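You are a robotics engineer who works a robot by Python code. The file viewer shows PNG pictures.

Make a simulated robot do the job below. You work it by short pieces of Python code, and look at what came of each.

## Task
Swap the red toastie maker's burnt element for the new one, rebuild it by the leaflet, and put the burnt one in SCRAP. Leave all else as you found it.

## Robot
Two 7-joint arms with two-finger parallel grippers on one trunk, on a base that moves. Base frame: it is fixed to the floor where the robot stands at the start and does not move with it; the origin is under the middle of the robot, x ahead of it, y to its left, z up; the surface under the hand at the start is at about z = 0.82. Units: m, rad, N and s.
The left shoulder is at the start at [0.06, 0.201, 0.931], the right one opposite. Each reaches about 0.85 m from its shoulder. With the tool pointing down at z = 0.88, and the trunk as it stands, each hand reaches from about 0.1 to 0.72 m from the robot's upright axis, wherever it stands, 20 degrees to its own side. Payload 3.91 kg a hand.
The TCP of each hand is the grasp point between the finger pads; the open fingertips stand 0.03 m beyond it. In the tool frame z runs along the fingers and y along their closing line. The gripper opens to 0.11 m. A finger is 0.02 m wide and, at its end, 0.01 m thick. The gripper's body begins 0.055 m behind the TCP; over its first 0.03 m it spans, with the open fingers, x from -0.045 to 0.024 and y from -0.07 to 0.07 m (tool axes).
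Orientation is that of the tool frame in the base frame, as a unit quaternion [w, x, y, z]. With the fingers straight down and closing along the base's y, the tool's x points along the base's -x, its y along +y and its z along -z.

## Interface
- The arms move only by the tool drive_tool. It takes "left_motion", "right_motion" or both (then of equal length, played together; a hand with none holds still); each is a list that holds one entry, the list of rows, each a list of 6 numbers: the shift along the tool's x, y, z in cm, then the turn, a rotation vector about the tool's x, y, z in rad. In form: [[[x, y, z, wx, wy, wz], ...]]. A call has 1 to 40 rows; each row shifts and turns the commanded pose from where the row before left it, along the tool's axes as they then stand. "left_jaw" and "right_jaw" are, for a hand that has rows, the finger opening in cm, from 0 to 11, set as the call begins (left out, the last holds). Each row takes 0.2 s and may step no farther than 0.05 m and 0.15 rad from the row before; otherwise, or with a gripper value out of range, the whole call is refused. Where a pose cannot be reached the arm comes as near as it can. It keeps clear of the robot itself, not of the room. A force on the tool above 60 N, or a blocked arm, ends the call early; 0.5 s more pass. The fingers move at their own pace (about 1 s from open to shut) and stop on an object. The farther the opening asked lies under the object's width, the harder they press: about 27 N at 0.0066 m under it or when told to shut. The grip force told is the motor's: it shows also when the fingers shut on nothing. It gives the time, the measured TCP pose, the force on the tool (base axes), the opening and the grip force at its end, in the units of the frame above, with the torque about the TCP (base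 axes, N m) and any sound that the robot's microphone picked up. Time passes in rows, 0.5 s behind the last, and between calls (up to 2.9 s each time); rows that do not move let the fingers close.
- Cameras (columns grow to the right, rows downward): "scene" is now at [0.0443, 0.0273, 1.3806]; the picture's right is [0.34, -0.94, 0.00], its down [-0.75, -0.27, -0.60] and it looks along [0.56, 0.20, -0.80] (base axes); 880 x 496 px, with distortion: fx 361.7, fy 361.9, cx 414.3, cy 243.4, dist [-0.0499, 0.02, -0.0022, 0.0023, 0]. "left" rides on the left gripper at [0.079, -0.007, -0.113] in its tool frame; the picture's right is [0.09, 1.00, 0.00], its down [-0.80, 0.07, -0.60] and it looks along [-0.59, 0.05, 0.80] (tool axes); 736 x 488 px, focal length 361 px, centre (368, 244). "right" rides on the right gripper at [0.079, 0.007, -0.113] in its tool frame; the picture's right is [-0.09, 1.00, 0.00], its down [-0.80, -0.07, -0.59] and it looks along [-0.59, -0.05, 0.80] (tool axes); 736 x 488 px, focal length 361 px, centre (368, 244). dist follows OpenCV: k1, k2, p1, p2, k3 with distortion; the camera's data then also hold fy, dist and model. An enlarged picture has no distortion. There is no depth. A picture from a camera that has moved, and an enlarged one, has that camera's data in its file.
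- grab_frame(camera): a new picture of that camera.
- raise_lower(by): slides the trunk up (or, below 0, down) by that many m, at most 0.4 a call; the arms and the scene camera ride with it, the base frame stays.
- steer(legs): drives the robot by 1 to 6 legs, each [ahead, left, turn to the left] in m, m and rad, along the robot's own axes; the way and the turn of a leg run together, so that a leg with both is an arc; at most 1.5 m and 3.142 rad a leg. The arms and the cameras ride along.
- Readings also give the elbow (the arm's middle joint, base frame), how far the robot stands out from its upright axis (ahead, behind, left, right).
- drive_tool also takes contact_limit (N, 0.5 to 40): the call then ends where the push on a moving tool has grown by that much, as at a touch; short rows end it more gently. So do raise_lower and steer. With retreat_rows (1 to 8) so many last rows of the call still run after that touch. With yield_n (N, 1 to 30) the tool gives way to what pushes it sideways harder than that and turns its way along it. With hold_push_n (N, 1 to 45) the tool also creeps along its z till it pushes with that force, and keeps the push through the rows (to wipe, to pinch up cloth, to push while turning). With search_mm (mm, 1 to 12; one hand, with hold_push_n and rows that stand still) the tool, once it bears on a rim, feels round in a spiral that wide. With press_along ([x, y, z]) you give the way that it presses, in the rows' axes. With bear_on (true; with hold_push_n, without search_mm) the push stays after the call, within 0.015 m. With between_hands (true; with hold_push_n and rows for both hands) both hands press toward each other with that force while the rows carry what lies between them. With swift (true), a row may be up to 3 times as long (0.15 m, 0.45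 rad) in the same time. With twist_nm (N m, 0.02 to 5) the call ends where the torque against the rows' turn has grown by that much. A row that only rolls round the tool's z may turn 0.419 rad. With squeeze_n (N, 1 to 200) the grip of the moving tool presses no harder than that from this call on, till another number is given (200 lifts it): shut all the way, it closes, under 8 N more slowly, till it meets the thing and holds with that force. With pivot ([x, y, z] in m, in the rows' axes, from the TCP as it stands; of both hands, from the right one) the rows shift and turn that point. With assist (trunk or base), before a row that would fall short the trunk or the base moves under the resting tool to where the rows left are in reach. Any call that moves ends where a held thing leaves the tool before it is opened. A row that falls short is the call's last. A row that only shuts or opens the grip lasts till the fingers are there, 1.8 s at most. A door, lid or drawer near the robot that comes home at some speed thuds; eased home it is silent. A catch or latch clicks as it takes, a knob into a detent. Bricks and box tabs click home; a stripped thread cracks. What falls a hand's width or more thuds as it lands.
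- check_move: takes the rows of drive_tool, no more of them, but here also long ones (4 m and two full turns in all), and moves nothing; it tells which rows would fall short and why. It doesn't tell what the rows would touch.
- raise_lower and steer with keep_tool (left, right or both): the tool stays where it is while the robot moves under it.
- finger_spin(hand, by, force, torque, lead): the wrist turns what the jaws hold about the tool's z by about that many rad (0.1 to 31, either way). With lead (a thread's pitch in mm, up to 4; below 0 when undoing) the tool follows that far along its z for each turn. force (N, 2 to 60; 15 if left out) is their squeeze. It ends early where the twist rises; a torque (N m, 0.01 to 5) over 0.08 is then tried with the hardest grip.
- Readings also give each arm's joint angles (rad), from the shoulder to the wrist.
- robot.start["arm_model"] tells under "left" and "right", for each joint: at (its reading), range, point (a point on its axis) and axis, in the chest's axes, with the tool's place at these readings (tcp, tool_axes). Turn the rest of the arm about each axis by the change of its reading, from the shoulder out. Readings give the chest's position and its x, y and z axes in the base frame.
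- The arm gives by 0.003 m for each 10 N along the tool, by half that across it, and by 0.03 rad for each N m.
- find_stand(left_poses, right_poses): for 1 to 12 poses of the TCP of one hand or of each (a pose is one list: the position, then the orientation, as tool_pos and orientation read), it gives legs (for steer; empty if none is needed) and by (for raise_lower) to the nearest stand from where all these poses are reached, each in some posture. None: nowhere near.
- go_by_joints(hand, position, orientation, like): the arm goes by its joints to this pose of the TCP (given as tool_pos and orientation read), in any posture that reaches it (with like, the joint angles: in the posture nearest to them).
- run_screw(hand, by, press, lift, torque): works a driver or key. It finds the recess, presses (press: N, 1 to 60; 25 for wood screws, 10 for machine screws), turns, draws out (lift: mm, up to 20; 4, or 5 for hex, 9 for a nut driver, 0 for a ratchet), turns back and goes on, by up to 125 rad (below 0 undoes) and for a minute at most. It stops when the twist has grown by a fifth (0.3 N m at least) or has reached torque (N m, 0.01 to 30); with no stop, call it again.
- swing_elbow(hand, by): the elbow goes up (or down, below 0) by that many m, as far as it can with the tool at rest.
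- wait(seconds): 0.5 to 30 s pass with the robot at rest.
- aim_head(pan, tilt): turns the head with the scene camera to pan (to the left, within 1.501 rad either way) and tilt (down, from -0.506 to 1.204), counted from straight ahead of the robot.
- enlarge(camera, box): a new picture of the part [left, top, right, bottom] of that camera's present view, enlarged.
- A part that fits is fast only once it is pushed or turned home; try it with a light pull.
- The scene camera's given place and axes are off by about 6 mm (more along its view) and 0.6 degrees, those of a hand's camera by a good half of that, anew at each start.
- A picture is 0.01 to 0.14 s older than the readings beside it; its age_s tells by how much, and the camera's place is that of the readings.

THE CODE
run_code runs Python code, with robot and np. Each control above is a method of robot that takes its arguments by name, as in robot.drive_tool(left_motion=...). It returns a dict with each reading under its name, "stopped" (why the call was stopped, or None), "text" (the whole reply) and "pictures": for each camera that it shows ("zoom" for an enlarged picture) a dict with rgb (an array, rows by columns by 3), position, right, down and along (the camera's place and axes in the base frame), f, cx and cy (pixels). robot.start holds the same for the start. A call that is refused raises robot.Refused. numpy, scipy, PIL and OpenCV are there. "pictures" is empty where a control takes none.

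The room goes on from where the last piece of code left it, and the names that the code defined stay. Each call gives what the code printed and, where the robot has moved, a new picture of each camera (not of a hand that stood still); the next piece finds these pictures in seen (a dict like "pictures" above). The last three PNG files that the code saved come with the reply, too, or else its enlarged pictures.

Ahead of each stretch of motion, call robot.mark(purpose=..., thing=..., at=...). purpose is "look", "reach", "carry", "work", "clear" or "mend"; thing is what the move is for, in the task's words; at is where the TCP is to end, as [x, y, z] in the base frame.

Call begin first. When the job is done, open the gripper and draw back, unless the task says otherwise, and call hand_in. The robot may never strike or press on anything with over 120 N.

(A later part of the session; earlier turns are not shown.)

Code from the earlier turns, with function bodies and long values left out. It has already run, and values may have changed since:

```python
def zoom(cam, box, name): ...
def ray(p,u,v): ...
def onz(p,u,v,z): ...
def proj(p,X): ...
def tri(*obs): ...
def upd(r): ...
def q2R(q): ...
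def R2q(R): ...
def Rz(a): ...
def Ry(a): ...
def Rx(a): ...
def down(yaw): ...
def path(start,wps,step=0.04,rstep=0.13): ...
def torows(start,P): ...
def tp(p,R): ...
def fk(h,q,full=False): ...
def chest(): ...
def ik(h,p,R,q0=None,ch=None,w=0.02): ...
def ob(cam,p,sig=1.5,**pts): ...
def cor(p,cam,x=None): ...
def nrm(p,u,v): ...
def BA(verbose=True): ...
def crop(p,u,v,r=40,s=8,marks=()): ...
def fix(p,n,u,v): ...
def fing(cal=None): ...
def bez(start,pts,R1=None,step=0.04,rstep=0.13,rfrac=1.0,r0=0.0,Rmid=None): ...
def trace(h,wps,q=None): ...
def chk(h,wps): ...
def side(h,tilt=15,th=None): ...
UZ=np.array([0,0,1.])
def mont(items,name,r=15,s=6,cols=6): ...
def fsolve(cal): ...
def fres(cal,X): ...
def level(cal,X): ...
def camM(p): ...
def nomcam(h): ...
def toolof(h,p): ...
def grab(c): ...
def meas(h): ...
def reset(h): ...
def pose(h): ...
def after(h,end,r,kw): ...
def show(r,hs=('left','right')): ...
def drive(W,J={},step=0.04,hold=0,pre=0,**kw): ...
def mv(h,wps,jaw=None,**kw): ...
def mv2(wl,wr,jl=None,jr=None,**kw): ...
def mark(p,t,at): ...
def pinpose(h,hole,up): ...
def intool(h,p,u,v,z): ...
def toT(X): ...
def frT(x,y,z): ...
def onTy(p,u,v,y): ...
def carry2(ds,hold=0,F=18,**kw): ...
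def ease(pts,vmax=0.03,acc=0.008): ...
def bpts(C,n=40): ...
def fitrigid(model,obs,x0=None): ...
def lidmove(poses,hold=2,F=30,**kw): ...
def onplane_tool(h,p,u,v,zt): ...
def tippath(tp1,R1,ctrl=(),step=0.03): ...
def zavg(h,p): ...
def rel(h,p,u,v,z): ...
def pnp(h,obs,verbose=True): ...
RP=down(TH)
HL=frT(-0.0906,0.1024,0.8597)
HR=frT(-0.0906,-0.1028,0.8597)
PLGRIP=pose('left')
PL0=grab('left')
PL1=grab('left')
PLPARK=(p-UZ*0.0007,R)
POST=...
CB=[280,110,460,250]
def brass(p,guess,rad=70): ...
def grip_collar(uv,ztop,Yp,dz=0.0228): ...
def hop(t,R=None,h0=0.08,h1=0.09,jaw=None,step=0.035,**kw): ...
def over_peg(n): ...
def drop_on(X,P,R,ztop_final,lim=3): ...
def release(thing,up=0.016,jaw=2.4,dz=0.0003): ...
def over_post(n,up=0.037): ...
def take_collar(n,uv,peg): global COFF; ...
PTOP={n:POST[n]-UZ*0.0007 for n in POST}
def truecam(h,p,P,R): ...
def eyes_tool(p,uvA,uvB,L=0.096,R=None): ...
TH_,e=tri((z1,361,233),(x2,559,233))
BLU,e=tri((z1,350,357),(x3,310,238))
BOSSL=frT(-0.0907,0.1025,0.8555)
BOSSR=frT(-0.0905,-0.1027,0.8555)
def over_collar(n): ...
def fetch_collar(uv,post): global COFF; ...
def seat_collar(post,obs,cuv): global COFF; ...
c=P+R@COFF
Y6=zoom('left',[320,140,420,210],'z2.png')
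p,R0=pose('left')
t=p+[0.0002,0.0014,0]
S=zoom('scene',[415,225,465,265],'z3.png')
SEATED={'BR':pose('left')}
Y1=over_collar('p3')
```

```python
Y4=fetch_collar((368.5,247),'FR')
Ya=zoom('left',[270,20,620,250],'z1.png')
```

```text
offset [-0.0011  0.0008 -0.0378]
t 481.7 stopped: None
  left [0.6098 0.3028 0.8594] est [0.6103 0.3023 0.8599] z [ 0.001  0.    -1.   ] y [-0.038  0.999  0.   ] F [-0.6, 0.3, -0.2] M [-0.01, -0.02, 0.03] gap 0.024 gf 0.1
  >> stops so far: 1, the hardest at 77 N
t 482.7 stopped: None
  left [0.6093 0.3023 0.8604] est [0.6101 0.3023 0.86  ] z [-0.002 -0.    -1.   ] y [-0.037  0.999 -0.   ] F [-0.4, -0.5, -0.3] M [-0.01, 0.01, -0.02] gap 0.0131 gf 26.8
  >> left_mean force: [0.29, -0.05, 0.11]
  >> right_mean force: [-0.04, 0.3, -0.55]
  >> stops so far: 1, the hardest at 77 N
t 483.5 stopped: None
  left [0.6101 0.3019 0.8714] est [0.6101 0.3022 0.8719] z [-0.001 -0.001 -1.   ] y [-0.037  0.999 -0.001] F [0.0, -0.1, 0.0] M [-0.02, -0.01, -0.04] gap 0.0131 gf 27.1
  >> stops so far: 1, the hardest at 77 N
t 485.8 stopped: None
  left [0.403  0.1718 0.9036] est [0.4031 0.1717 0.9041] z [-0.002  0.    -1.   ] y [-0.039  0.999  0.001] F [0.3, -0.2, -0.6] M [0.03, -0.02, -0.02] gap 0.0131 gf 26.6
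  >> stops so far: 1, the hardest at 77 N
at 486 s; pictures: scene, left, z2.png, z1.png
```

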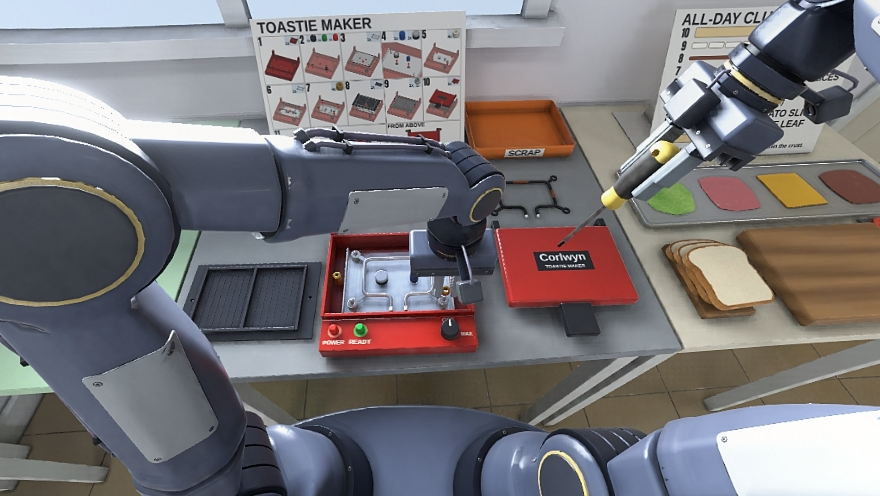

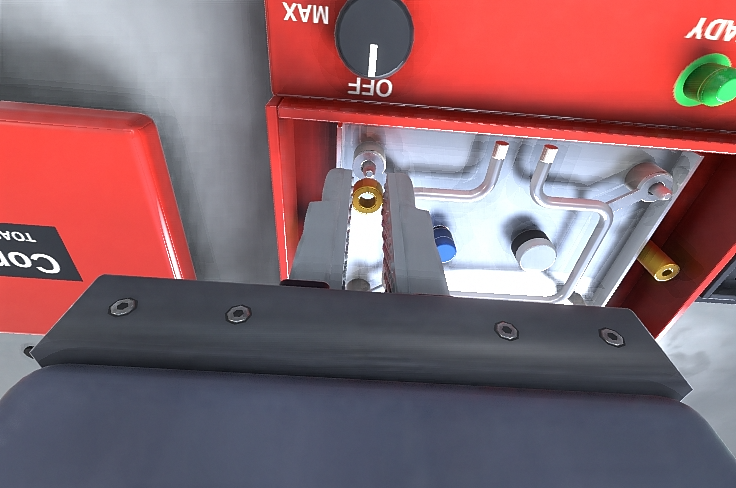

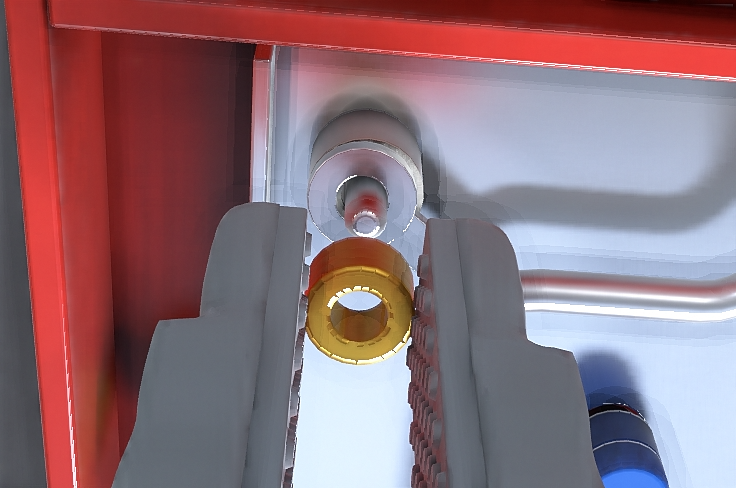

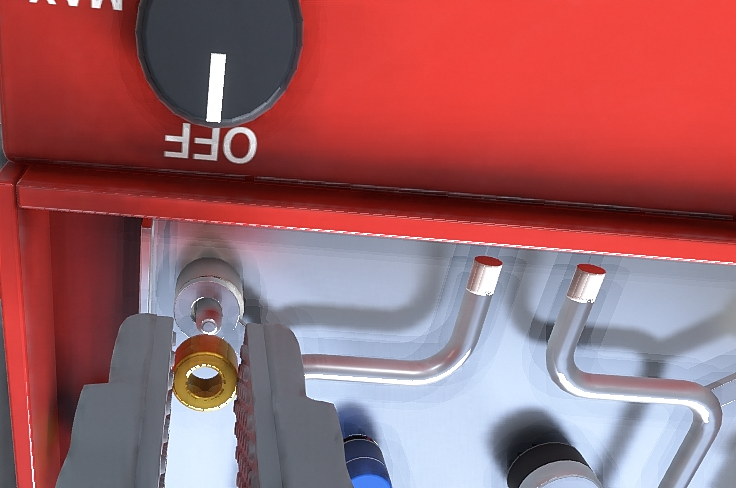

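```python
Yb=zoom('left',[500,160,700,293],'z1.png')
for n,X in (('FL',PTOP['FL']),('BOSSL',BOSSL),('TH',TH_)): print(n,proj(cor(Yb,'left'),X))
print(proj(cor(Y4,'left'),PTOP['FR']))
```

```text
FL [629.7176 139.4593]
BOSSL [623.6459 420.3841]
TH [148.8281 362.8675]
[382.833  223.6566]
at 486 s; pictures: z1.png
```

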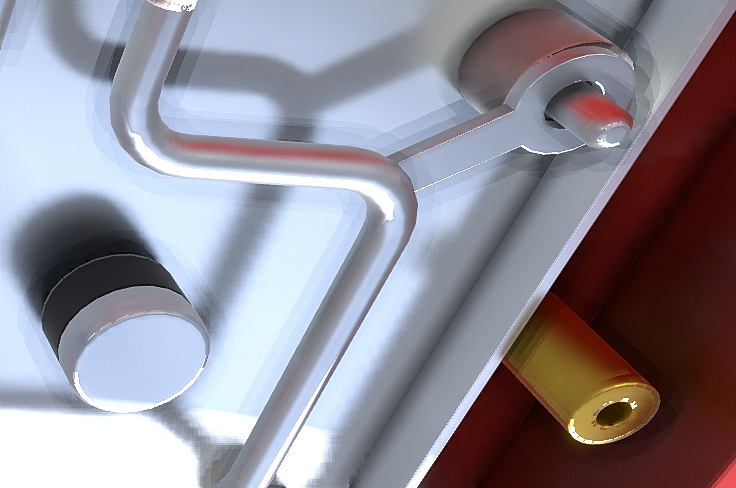

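```python
COFF=onplane_tool('left',Y4,360,315,0.0235);print(COFF)
obs=[(Y4,PTOP['FR'],367,225),(Yb,PTOP['FL'],614,134),(Yb,BOSSL,614,414),(Yb,TH_,141,363)]
P,R=pnp('left',obs);c=P+R@COFF;print(POST['FR']-c, pose('left')[0])
```

```text
[-0.001   0.0001  0.0235]
pnp res [ 0.26  0.01  0.28  0.06 -0.08  0.26 -0.48 -0.45] dx [-0.5  1.8  0.2  2.2  1.6 -5.5] true-est [ 0.2  1.7 -0.6]
[-0.0001  0.0012 -0.0245] [0.4031 0.1717 0.9041]
at 486 s; pictures: none, as the robot has not moved
```

```python
def lower(post,d,lim=5,extra=0.0010):
    p,R0=pose('left');t=p+[d[0],d[1],0];dz=d[2]
    mark('carry','brass collar',t+UZ*dz)
    r=mv('left',[(t+UZ*(dz+0.017),R0,0.005),(t+UZ*(dz+0.010),R0,0.004),(t+UZ*(dz-extra),R0,0.0025)],contact_limit=lim)
    print('left to go',pose('left')[0][2]-(p[2]+dz))
    return zoom("left",CB,'z1.png')
Y5=lower('FR',np.array([0.0,0.0011,-0.0245]))
```

```text
t 488.4 stopped: stopped in row 9 (left hand): the force on the tool changed by as much as was asked; the commanded pose now lies on the row's line, as far along as the tool got
  left [0.4032 0.1714 0.8797] est [0.4032 0.1714 0.8797] z [-0.003  0.    -1.   ] y [-0.038  0.999  0.   ] F [-1.1, 1.3, 1.3] M [0.03, 0.01, 0.01] gap 0.0131 gf 27.5
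  >> stops so far: 1, the hardest at 77 N
  >> stopped in row 9 (left hand): the force on the tool changed by as much as was asked; the commanded pose now lies on the row's line, as far along as the tool got
left to go 7.367599434260352e-05
at 488 s; pictures: scene, left, z1.png
```

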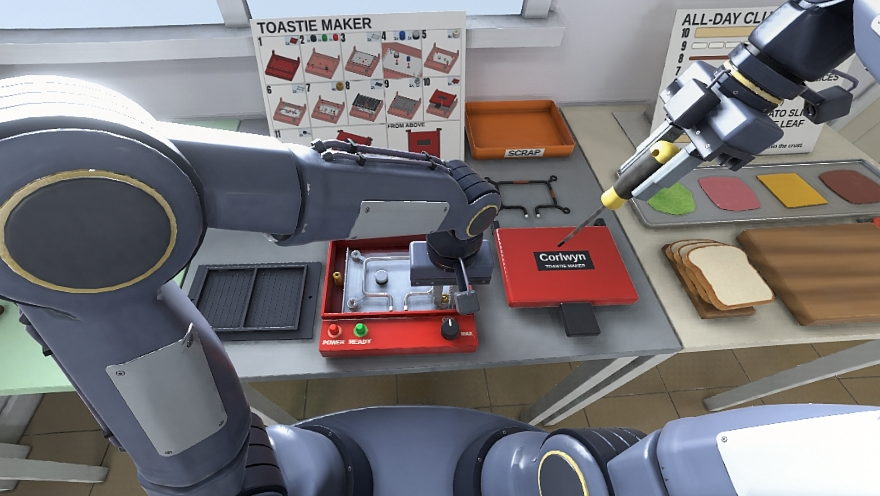

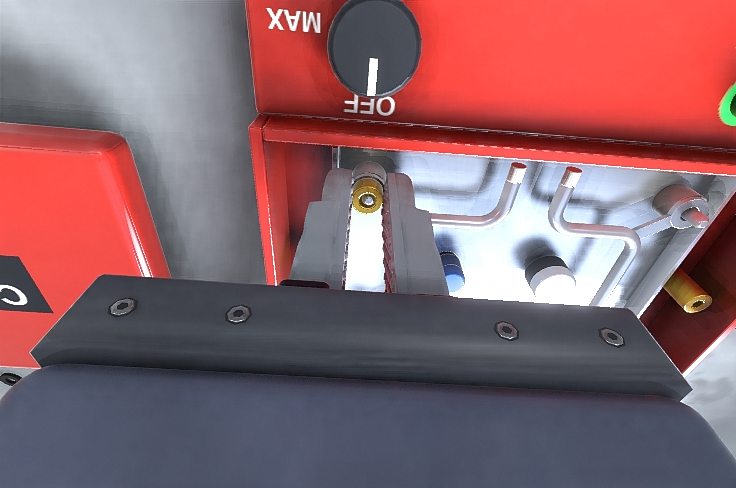

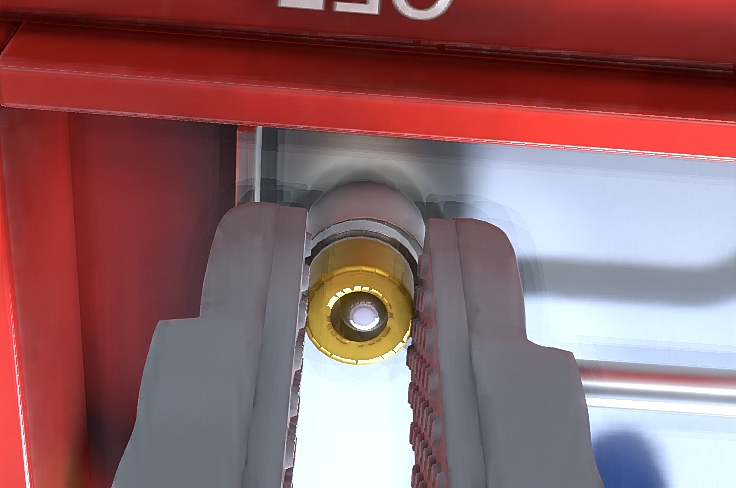

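```python
SEATED['FR']=pose('left')
release('brass collar')
Y1=over_collar('p2')
```

```text
t 490.0 stopped: None
  left [0.4029 0.1723 0.8926] est [0.403  0.1718 0.8941] z [-0.003  0.001 -1.   ] y [-0.046  0.999  0.001] F [0.5, 0.1, -0.1] M [0.0, -0.02, 0.0] gap 0.0237 gf 0.2
  >> stops so far: 1, the hardest at 77 N
t 492.4 stopped: None
  left [0.609  0.3376 0.8769] est [0.6096 0.3384 0.8756] z [ 0.003  0.001 -1.   ] y [-0.037  0.999  0.001] F [-0.3, 0.8, 0.5] M [-0.04, 0.0, 0.01] gap 0.0237 gf 0.1
  >> stops so far: 1, the hardest at 77 N
at 492 s; pictures: scene, left, z2.png
```

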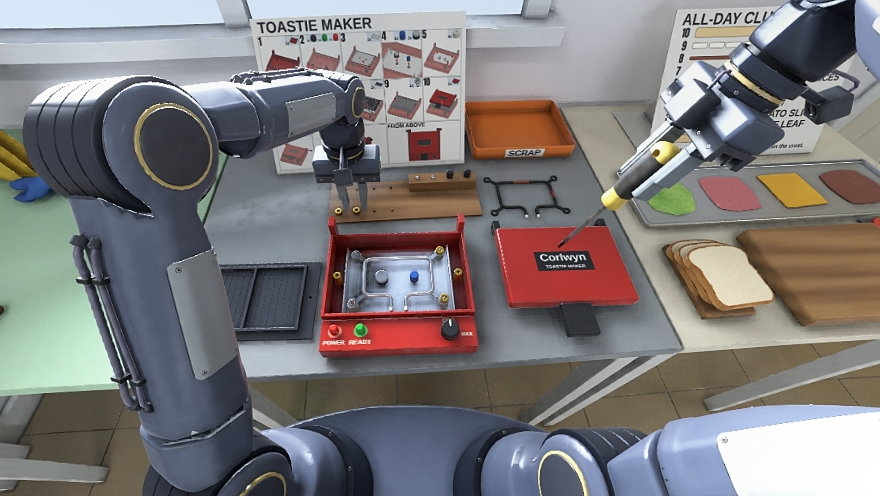

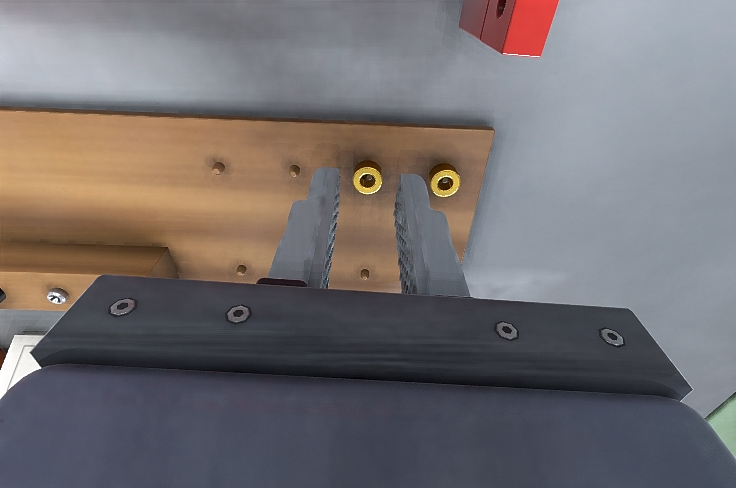

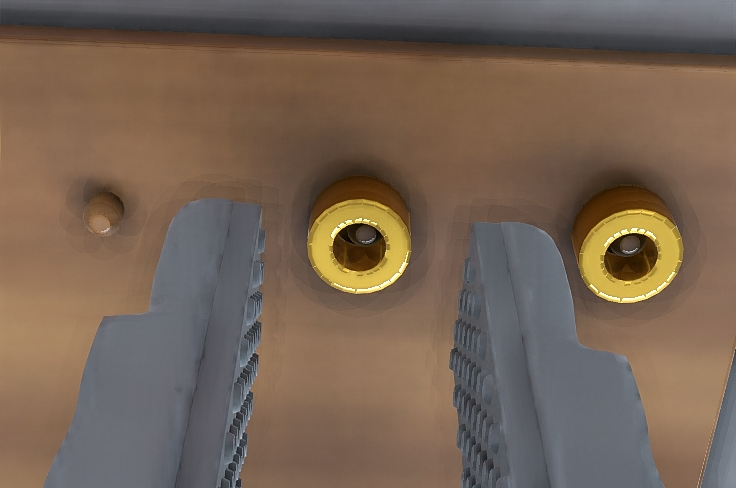

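```python
Y4=fetch_collar((359,247),'BL')
Ya=zoom('left',[30,20,330,220],'z1.png')
Yb=zoom('left',[330,10,560,163],'z3.png')
for n,X in (('BL',PTOP['BL']),('BOSSL',BOSSL),('TH',TH_),('BLU',BLU),('BR',PTOP['BR']),('FL',PTOP['FL'])): print(n,proj(cor(Y4,'left'),X),proj(cor(Ya,'left'),X),proj(cor(Yb,'left'),X))
```

```text
offset [ 0.0003 -0.0002 -0.0399]
t 493.7 stopped: None
  left [0.6112 0.3385 0.8602] est [0.6102 0.3383 0.8593] z [ 0.004  0.    -1.   ] y [-0.038  0.999  0.   ] F [-0.1, 0.1, -0.3] M [-0.01, 0.01, -0.02] gap 0.0237 gf 0.1
  >> stops so far: 1, the hardest at 77 N
t 494.4 stopped: None
  left [0.611  0.3386 0.8604] est [0.6103 0.3384 0.8595] z [ 0.003  0.001 -1.   ] y [-0.039  0.999  0.001] F [1.0, 0.7, 1.9] M [0.02, -0.03, 0.03] gap 0.013 gf 26.8
  >> left_mean force: [0.07, 0.12, 0.77]
  >> right_mean force: [0.05, 0.09, -0.7]
  >> stops so far: 1, the hardest at 77 N
t 495.3 stopped: None
  left [0.6098 0.3387 0.8729] est [0.6103 0.3384 0.8718] z [ 0.002  0.001 -1.   ] y [-0.036  0.999  0.001] F [0.6, 0.7, -0.7] M [0.03, 0.0, -0.04] gap 0.013 gf 26.9
  >> stops so far: 1, the hardest at 77 N
t 496.9 stopped: None
  left [0.4947 0.3274 0.9052] est [0.4942 0.3269 0.9049] z [ 0.002  0.002 -1.   ] y [-0.037  0.999  0.002] F [-0.1, -0.3, -0.4] M [-0.01, -0.02, -0.02] gap 0.013 gf 27.2
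  >> stops so far: 1, the hardest at 77 N
BL [365.2737 204.0416] [829.6915 362.4654] [126.3104 505.7002]
BOSSL [ 638.3559 -152.7586] [1020.8426  112.7137] [376.1821 179.2262]
TH [   1.9957 -221.134 ] [575.4056  64.8526] [-206.0907  116.6623]
BLU [-490.4725 -264.5444] [230.6896  34.4663] [-656.7017   76.9416]
BR [-758.61    114.9431] [ 42.9997 300.0986] [-902.049   424.1746]
FL [ 453.4066 -746.7742] [ 891.3824 -303.083 ] [ 206.9525 -364.3012]
at 497 s; pictures: scene, left, z2.png, z1.png, z3.png
```

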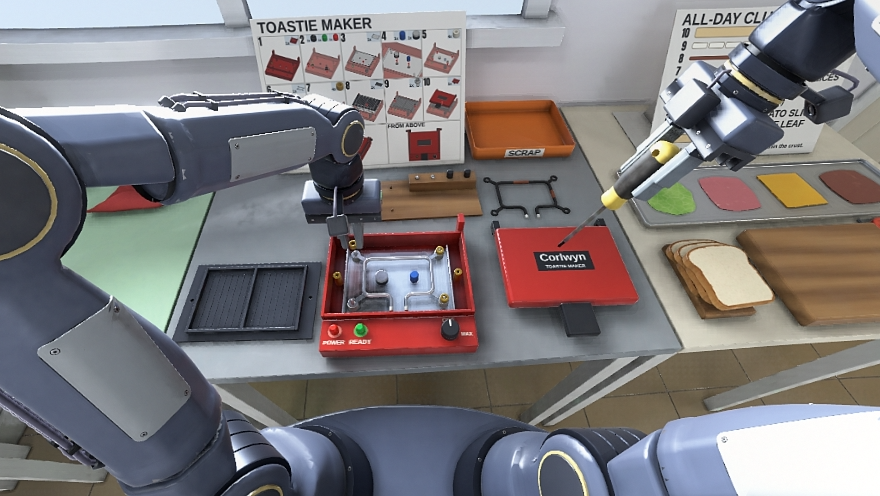

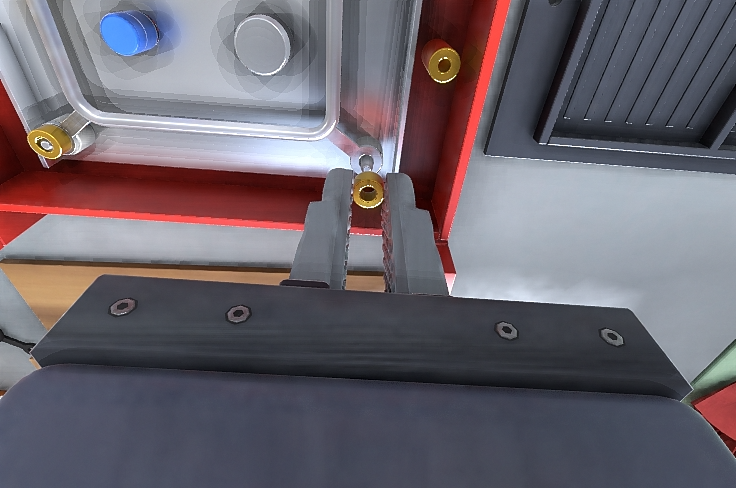

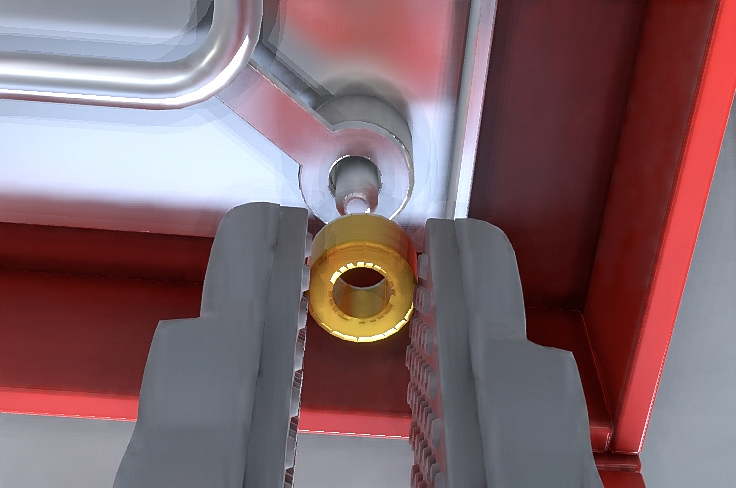

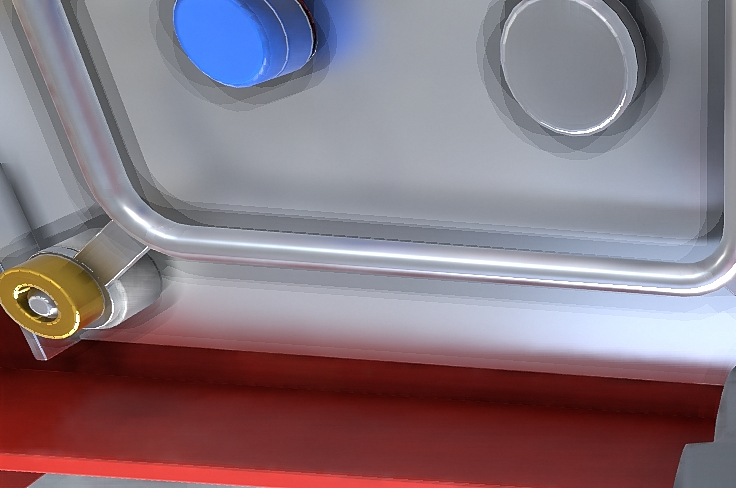

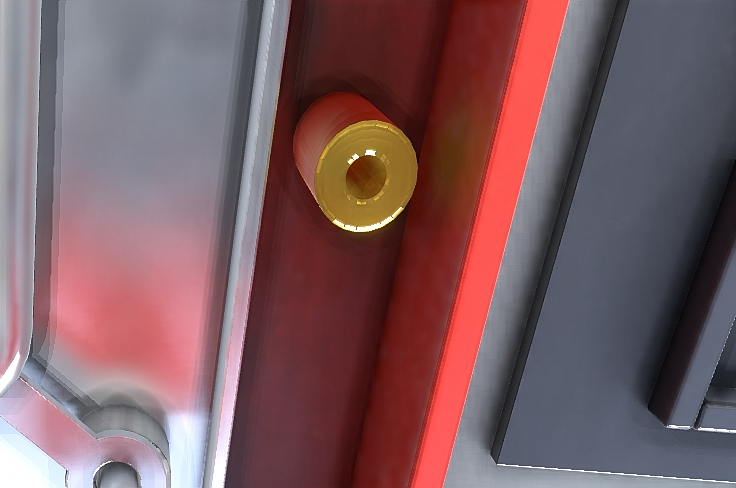

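```python
COFF=onplane_tool('left',Y4,362,292,0.0235);print(COFF)
obs=[(Y4,PTOP['BL'],357.5,208),(Ya,PTOP['BR'],39,304),(Yb,BOSSL,366,176),(Ya,TH_,565,66)]
P,R=pnp('left',obs);c=P+R@COFF;d=POST['BL']-c;print(d, pose('left')[0])
assert np.linalg.norm(d[:2])<0.003
Y5=lower('BL',d)
```

```text
[0.0022 0.     0.0235]
pnp res [-0.08 -0.45 -0.18 -0.   -0.01  0.3   0.37  0.07] dx [-0.1  1.2 -0.3 -1.5 -0.3 -5.1] true-est [ 1.   2.  -0.3]
[ 0.001  -0.0007 -0.0256] [0.4942 0.3269 0.9049]
t 499.5 stopped: stopped in row 9 (left hand): the force on the tool changed by as much as was asked; the commanded pose now lies on the row's line, as far along as the tool got
  left [0.4947 0.3258 0.8794] est [0.4947 0.3258 0.8794] z [ 0.001  0.003 -1.   ] y [-0.037  0.999  0.002] F [0.3, 1.1, 1.9] M [-0.03, 0.0, 0.02] gap 0.0128 gf 26.8
  >> stops so far: 1, the hardest at 77 N
  >> stopped in row 9 (left hand): the force on the tool changed by as much as was asked; the commanded pose now lies on the row's line, as far along as the tool got
left to go 0.00015016813706536514
at 500 s; pictures: scene, left, z1.png
```

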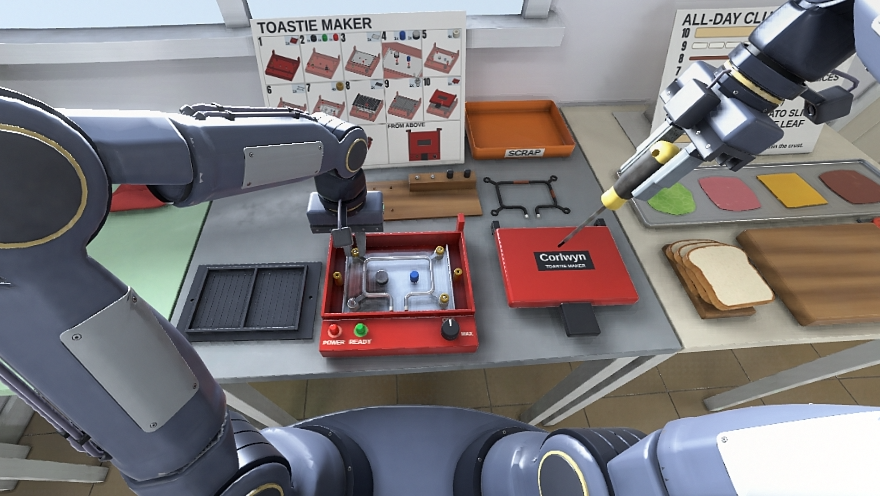

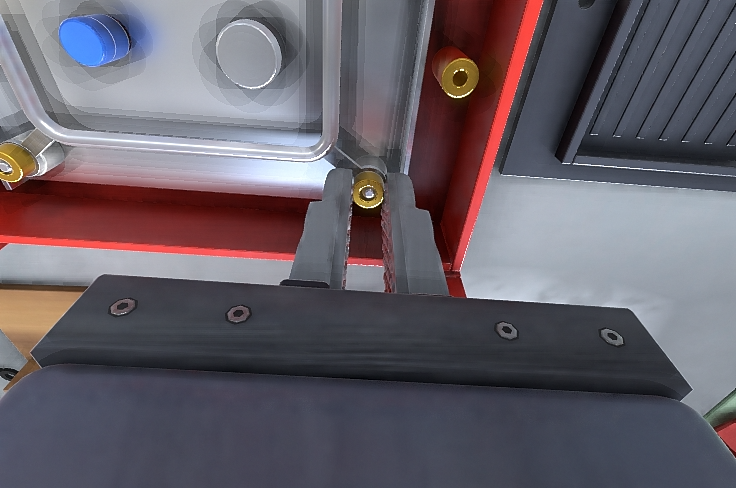

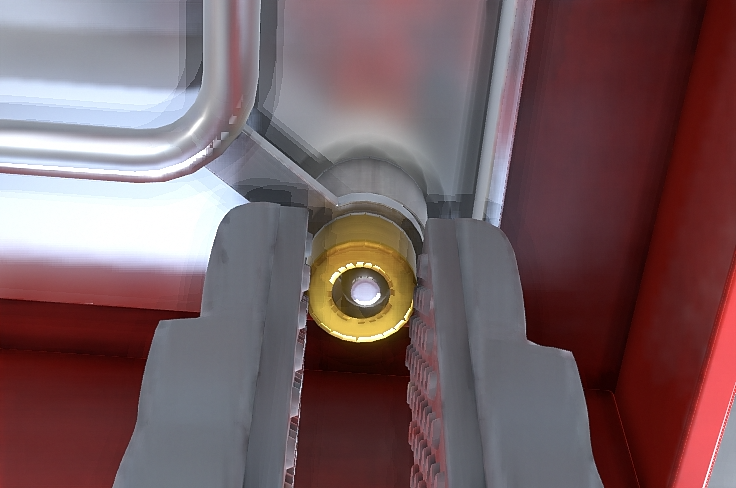

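```python
SEATED['BL']=pose('left')
release('brass collar')
Y1=over_collar('p1')
```

```text
t 501.3 stopped: None
  left [0.4934 0.3251 0.8948] est [0.494  0.3254 0.8951] z [ 0.002 -0.008 -1.   ] y [-0.037  0.999 -0.008] F [-0.6, 0.4, -0.7] M [-0.01, 0.0, 0.03] gap 0.0238 gf 0.0
  >> stops so far: 1, the hardest at 77 N
t 503.0 stopped: None
  left [0.6071 0.3755 0.8742] est [0.6063 0.3749 0.8747] z [-0.003  0.002 -1.   ] y [-0.037  0.999  0.002] F [0.9, 0.7, -0.4] M [0.0, -0.01, 0.01] gap 0.0238 gf 0.1
  >> stops so far: 1, the hardest at 77 N
at 503 s; pictures: scene, left, z2.png
```

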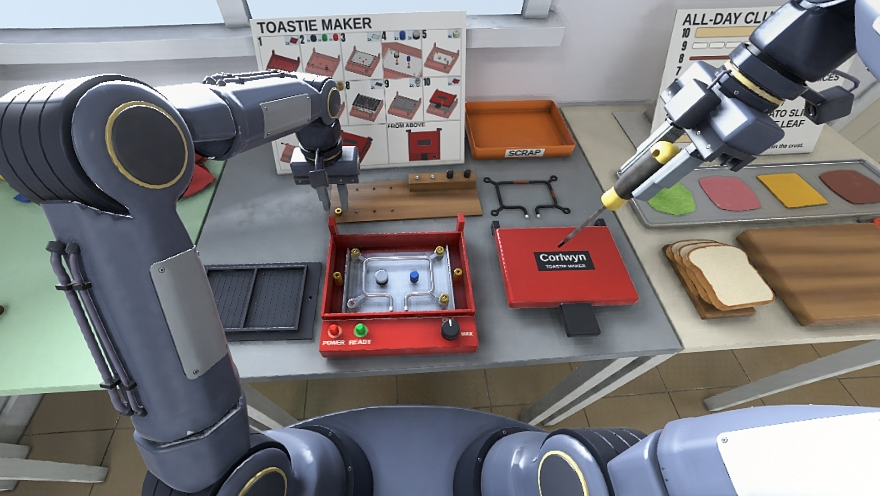

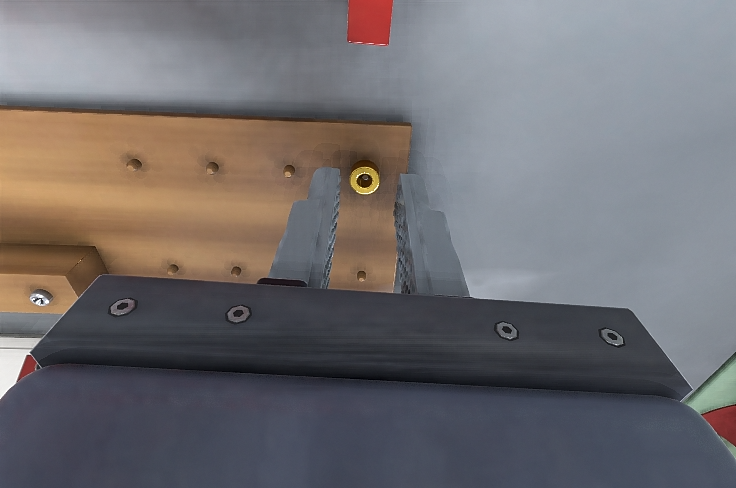

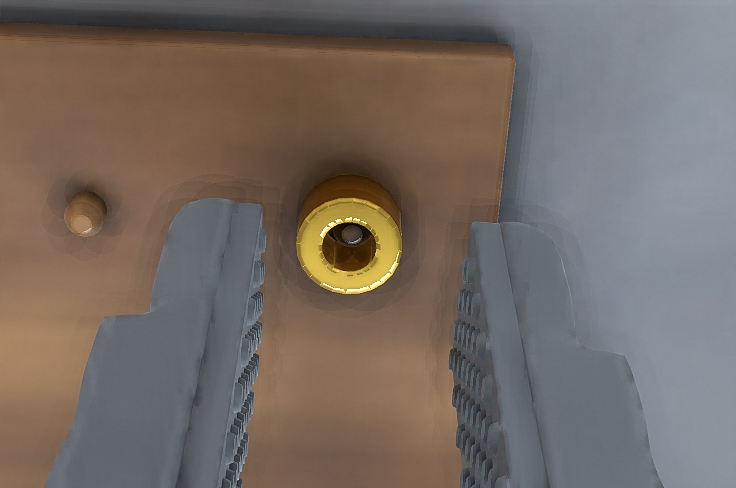

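```python
Y4=fetch_collar((349,246),'FL')
Ya=zoom('left',[30,120,290,292],'z1.png')
Yb=zoom('left',[380,180,500,290],'z3.png')
for n,X in (('FL',PTOP['FL']),('BOSSL',BOSSL),('TH',TH_),('BLU',BLU),('FR',PTOP['FR'])): print(n,proj(cor(Y4,'left'),X),proj(cor(Ya,'left'),X),proj(cor(Yb,'left'),X))
```

```text
offset [-0.0009 -0.0016 -0.0381]
t 504.2 stopped: None
  left [0.6056 0.3735 0.86  ] est [0.6054 0.3733 0.8599] z [-0.     0.001 -1.   ] y [-0.038  0.999  0.001] F [-0.1, -0.7, -0.4] M [-0.01, -0.02, 0.0] gap 0.0238 gf 0.0
  >> stops so far: 1, the hardest at 77 N
t 504.9 stopped: None
  left [0.6076 0.3742 0.8598] est [0.6059 0.3735 0.8599] z [-0.002  0.002 -1.   ] y [-0.047  0.999  0.002] F [0.4, -0.6, -0.3] M [0.0, -0.02, 0.0] gap 0.0132 gf 27.3
  >> left_mean force: [-0.29, 0.16, -0.23]
  >> right_mean force: [-0.06, 0.04, -1.05]
  >> stops so far: 1, the hardest at 77 N
t 505.8 stopped: None
  left [0.6068 0.3748 0.8715] est [0.606  0.3737 0.8718] z [-0.001  0.002 -1.   ] y [-0.047  0.999  0.002] F [-0.2, 1.0, 0.3] M [-0.04, 0.02, -0.05] gap 0.0132 gf 26.8
  >> stops so far: 1, the hardest at 77 N
t 507.8 stopped: None
  left [0.3971 0.3233 0.9027] est [0.3966 0.3226 0.904 ] z [ 0.003 -0.003 -1.   ] y [-0.036  0.999 -0.004] F [-0.3, -0.6, -0.5] M [-0.01, 0.0, -0.02] gap 0.0132 gf 26.9
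  >> stops so far: 1, the hardest at 77 N
FL [372.4574 217.5486] [966.1041 148.9497] [ 63.1818 -33.7037]
BOSSL [518.3306 506.9698] [1084.5616  383.9766] [248.8344 334.6422]
TH [ 58.3017 450.498 ] [710.9914 338.1182] [-336.6437  262.7706]
BLU [-294.238   430.8455] [424.7087 322.1592] [-785.3203  237.7589]
FR [-753.4564  127.7605] [51.7966 76.0366] [-1369.7669  -147.9768]
at 508 s; pictures: scene, left, z2.png, z1.png, z3.png
```

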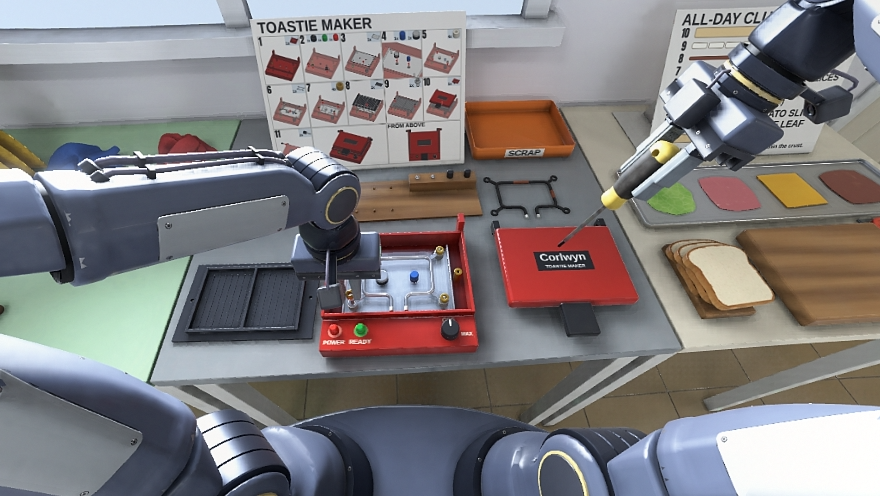

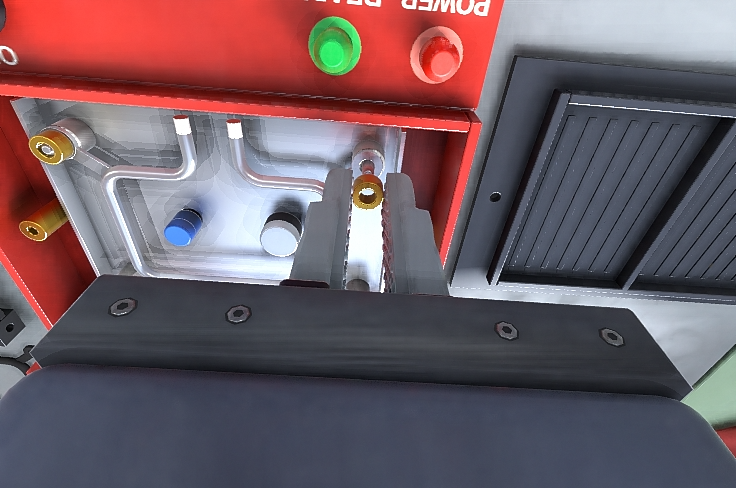

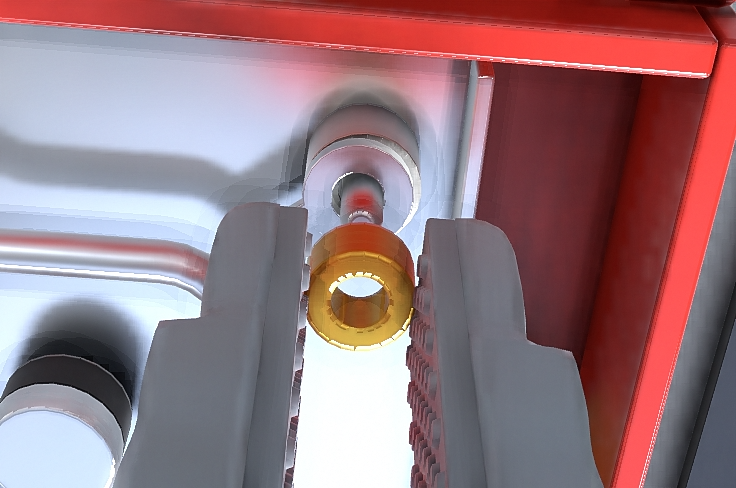

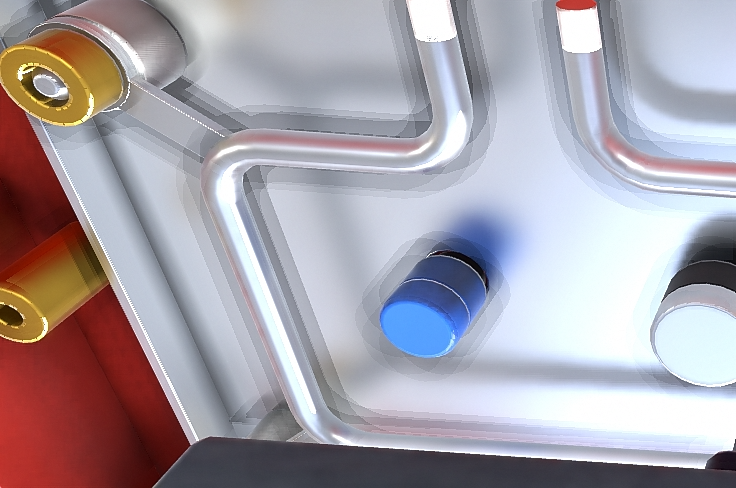

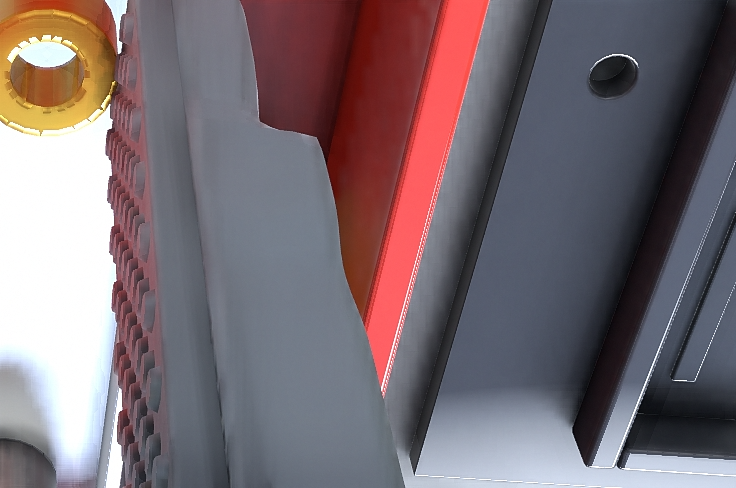

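```python
COFF=onplane_tool('left',Y4,360.5,301,0.0235);print(COFF)
obs=[(Y4,PTOP['FL'],362,224),(Ya,PTOP['FR'],45,83),(Ya,BLU,417,328),(Ya,TH_,703,345),(Ya,BOSSR,9,315)]
P,R=pnp('left',obs);c=P+R@COFF;d=POST['FL']-c;print(d, pose('left')[0])
assert np.linalg.norm(d[:2])<0.003
Y5=lower('FL',d)
```

```text
[ 0.0009 -0.      0.0235]
pnp res [-0.16  0.22  0.11  0.09  0.3  -0.09  0.18 -0.33 -0.35  0.03] dx [-1.2  1.5 -0.3 -1.6  0.4 -1.1] true-est [ 0.8  2.  -1.5]
[ 0.0018  0.     -0.0235] [0.3966 0.3226 0.904 ]
t 510.1 stopped: None
  left [0.3979 0.3223 0.8805] est [0.3983 0.3225 0.8796] z [ 0.001 -0.004 -1.   ] y [-0.038  0.999 -0.004] F [0.4, -0.3, -1.3] M [-0.02, -0.03, 0.0] gap 0.0132 gf 27.0
  >> stops so far: 1, the hardest at 77 N
left to go -0.0008650273096680872
at 510 s; pictures: scene, left, z1.png
```

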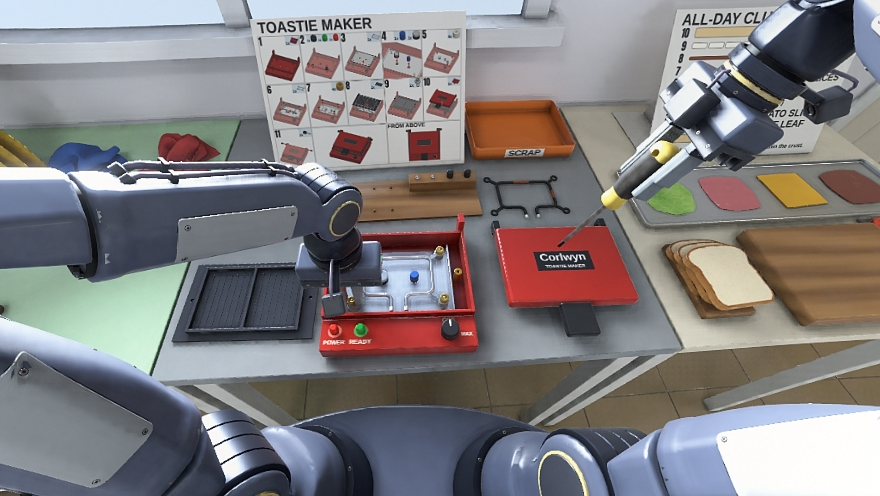

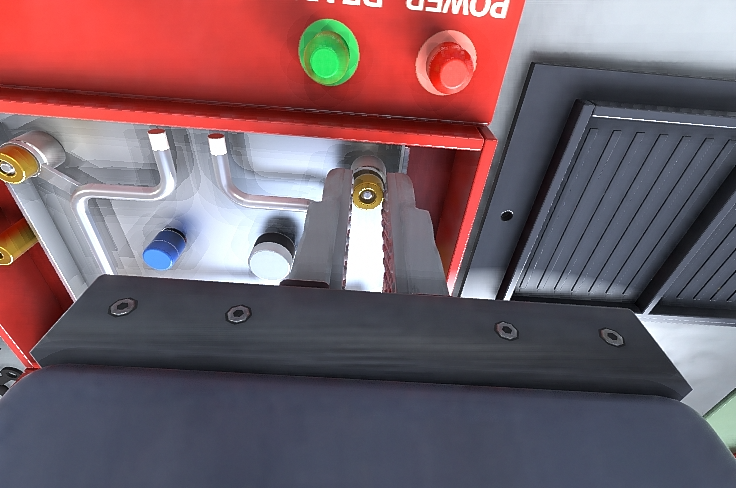

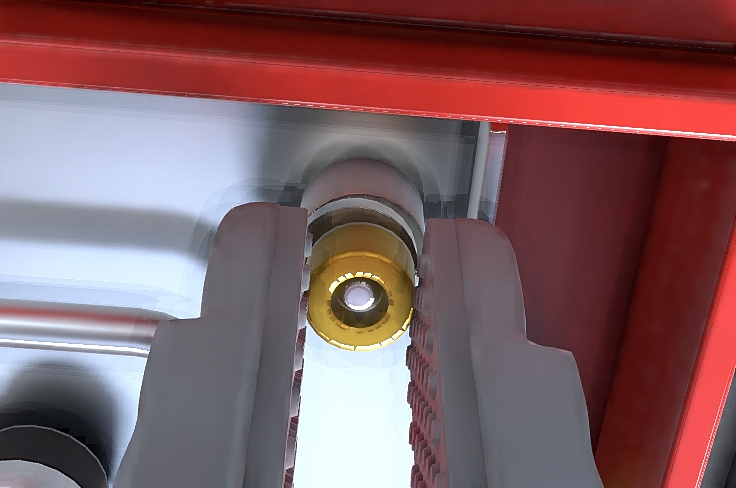

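```python
print(PLPARK,PLGRIP)
release('brass collar',dz=0.001,jaw=2.6)
t=PLPARK[0]+UZ*0.03 if isinstance(PLPARK,tuple) else PLPARK+UZ*0.03
mark('reach','grill plate',t-UZ*0.03)
hop(t,RP,h0=0.07,h1=0.08,jaw=2.6)
Y1=zoom('left',CB,'z1.png')
S=zoom('scene',[310,215,490,325],'z2.png')
S2=zoom('scene',[250,10,470,175],'z3.png')
```

```text
(array([0.4113, 0.5023, 0.8577]), array([[-0.9991, -0.0428, -0.0021],
       [-0.0428,  0.9991,  0.0014],
       [ 0.0021,  0.0015, -1.    ]])) (array([0.4488, 0.2497, 0.8921]), array([[-0.9992, -0.0393,  0.0002],
       [-0.0393,  0.9992,  0.0009],
       [-0.0003,  0.0009, -1.    ]]))
t 511.5 stopped: None
  left [0.3996 0.3224 0.8963] est [0.3985 0.3225 0.8957] z [ 0.001 -0.002 -1.   ] y [-0.038  0.999 -0.003] F [-0.6, 0.4, 0.6] M [-0.04, 0.01, 0.0] gap 0.0258 gf 0.0
  >> stops so far: 1, the hardest at 77 N
t 514.1 stopped: None
  left [0.4119 0.504  0.8889] est [0.4114 0.5025 0.8879] z [-0.    -0.005 -1.   ] y [-0.039  0.999 -0.005] F [0.0, -0.3, 0.3] M [-0.01, -0.01, 0.0] gap 0.0258 gf 0.0
  >> stops so far: 1, the hardest at 77 N
at 514 s; pictures: scene, left, z1.png, z2.png, z3.png
```

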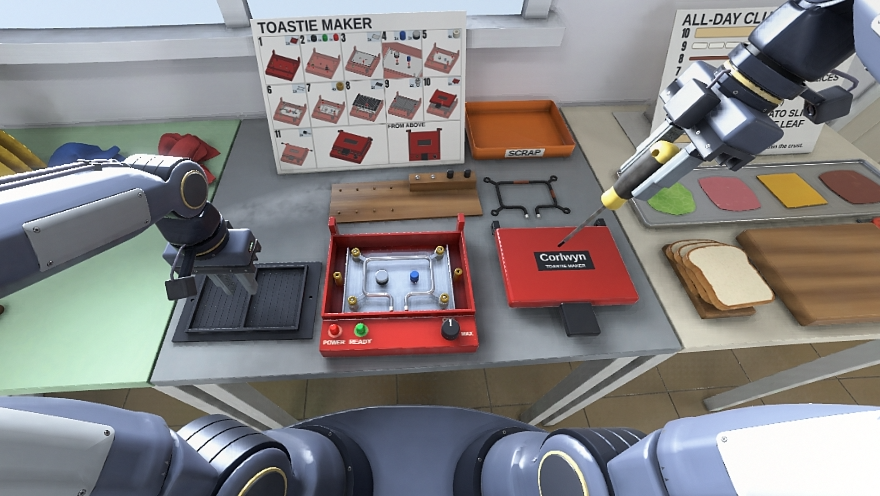

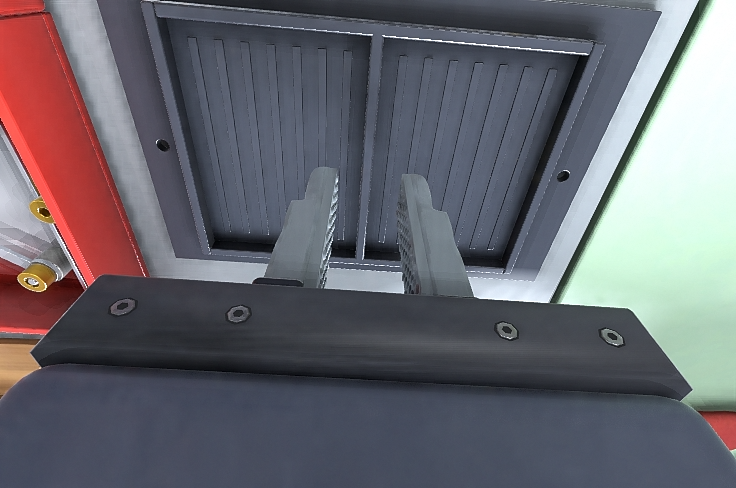

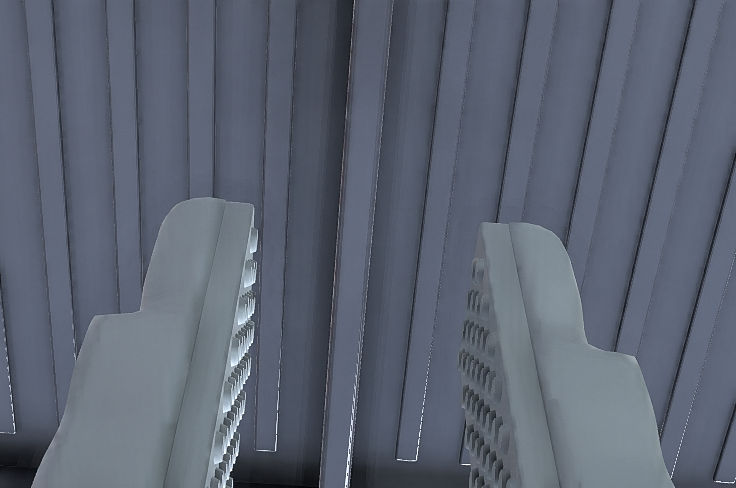

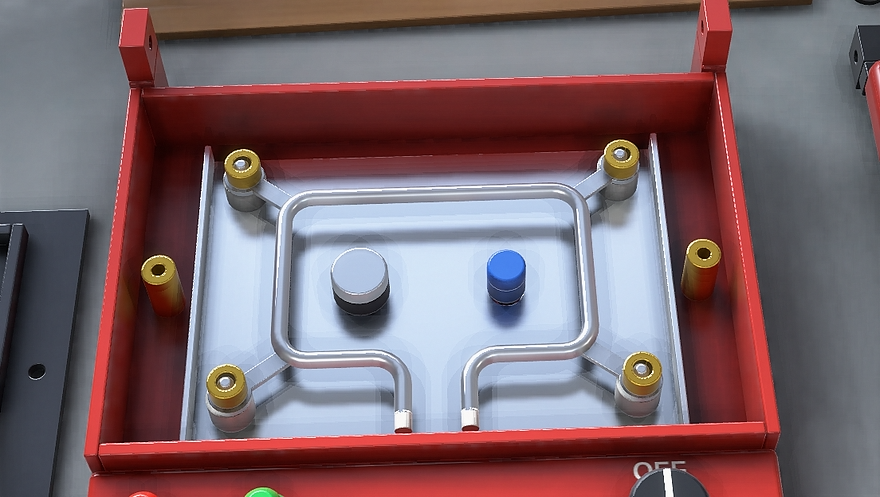

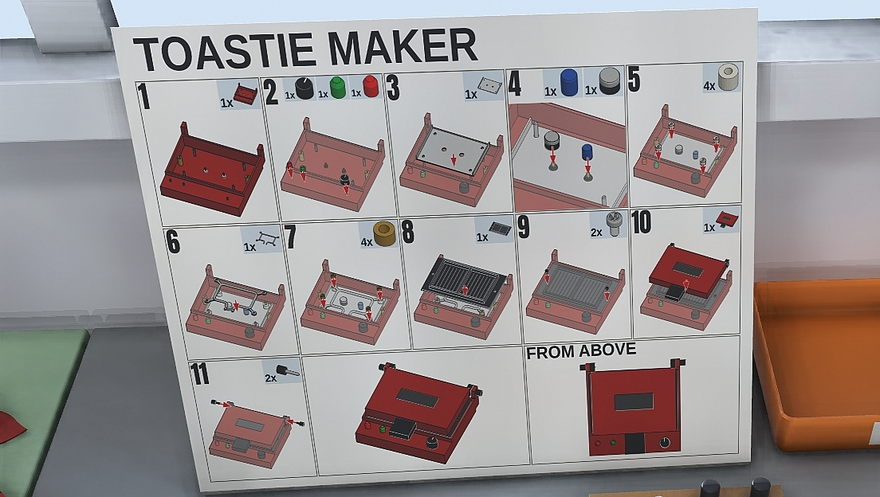

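```python
Za=zoom('left',[130,120,205,170],'z1.png');Zb=zoom('left',[525,150,600,200],'z2.png')
from PIL import Image
Image.fromarray(np.vstack([PL0['rgb'],PL1['rgb']])).save('z3.png')
print(HL,HR)
for n in POST: print(n,proj(cor(S,'scene'),POST[n]))
print(proj(cor(S,'scene'),BOSSL),proj(cor(S,'scene'),BOSSR))
```

```text
[0.4454 0.354  0.8597] [0.4534 0.1489 0.8597]
BL [240.2675 163.1507]
FL [223.787  381.4715]
BR [620.0654 153.1525]
FR [640.5945 369.1216]
[158.1715 268.8396] [702.4458 253.2075]
at 514 s; pictures: z1.png, z2.png, z3.png
```

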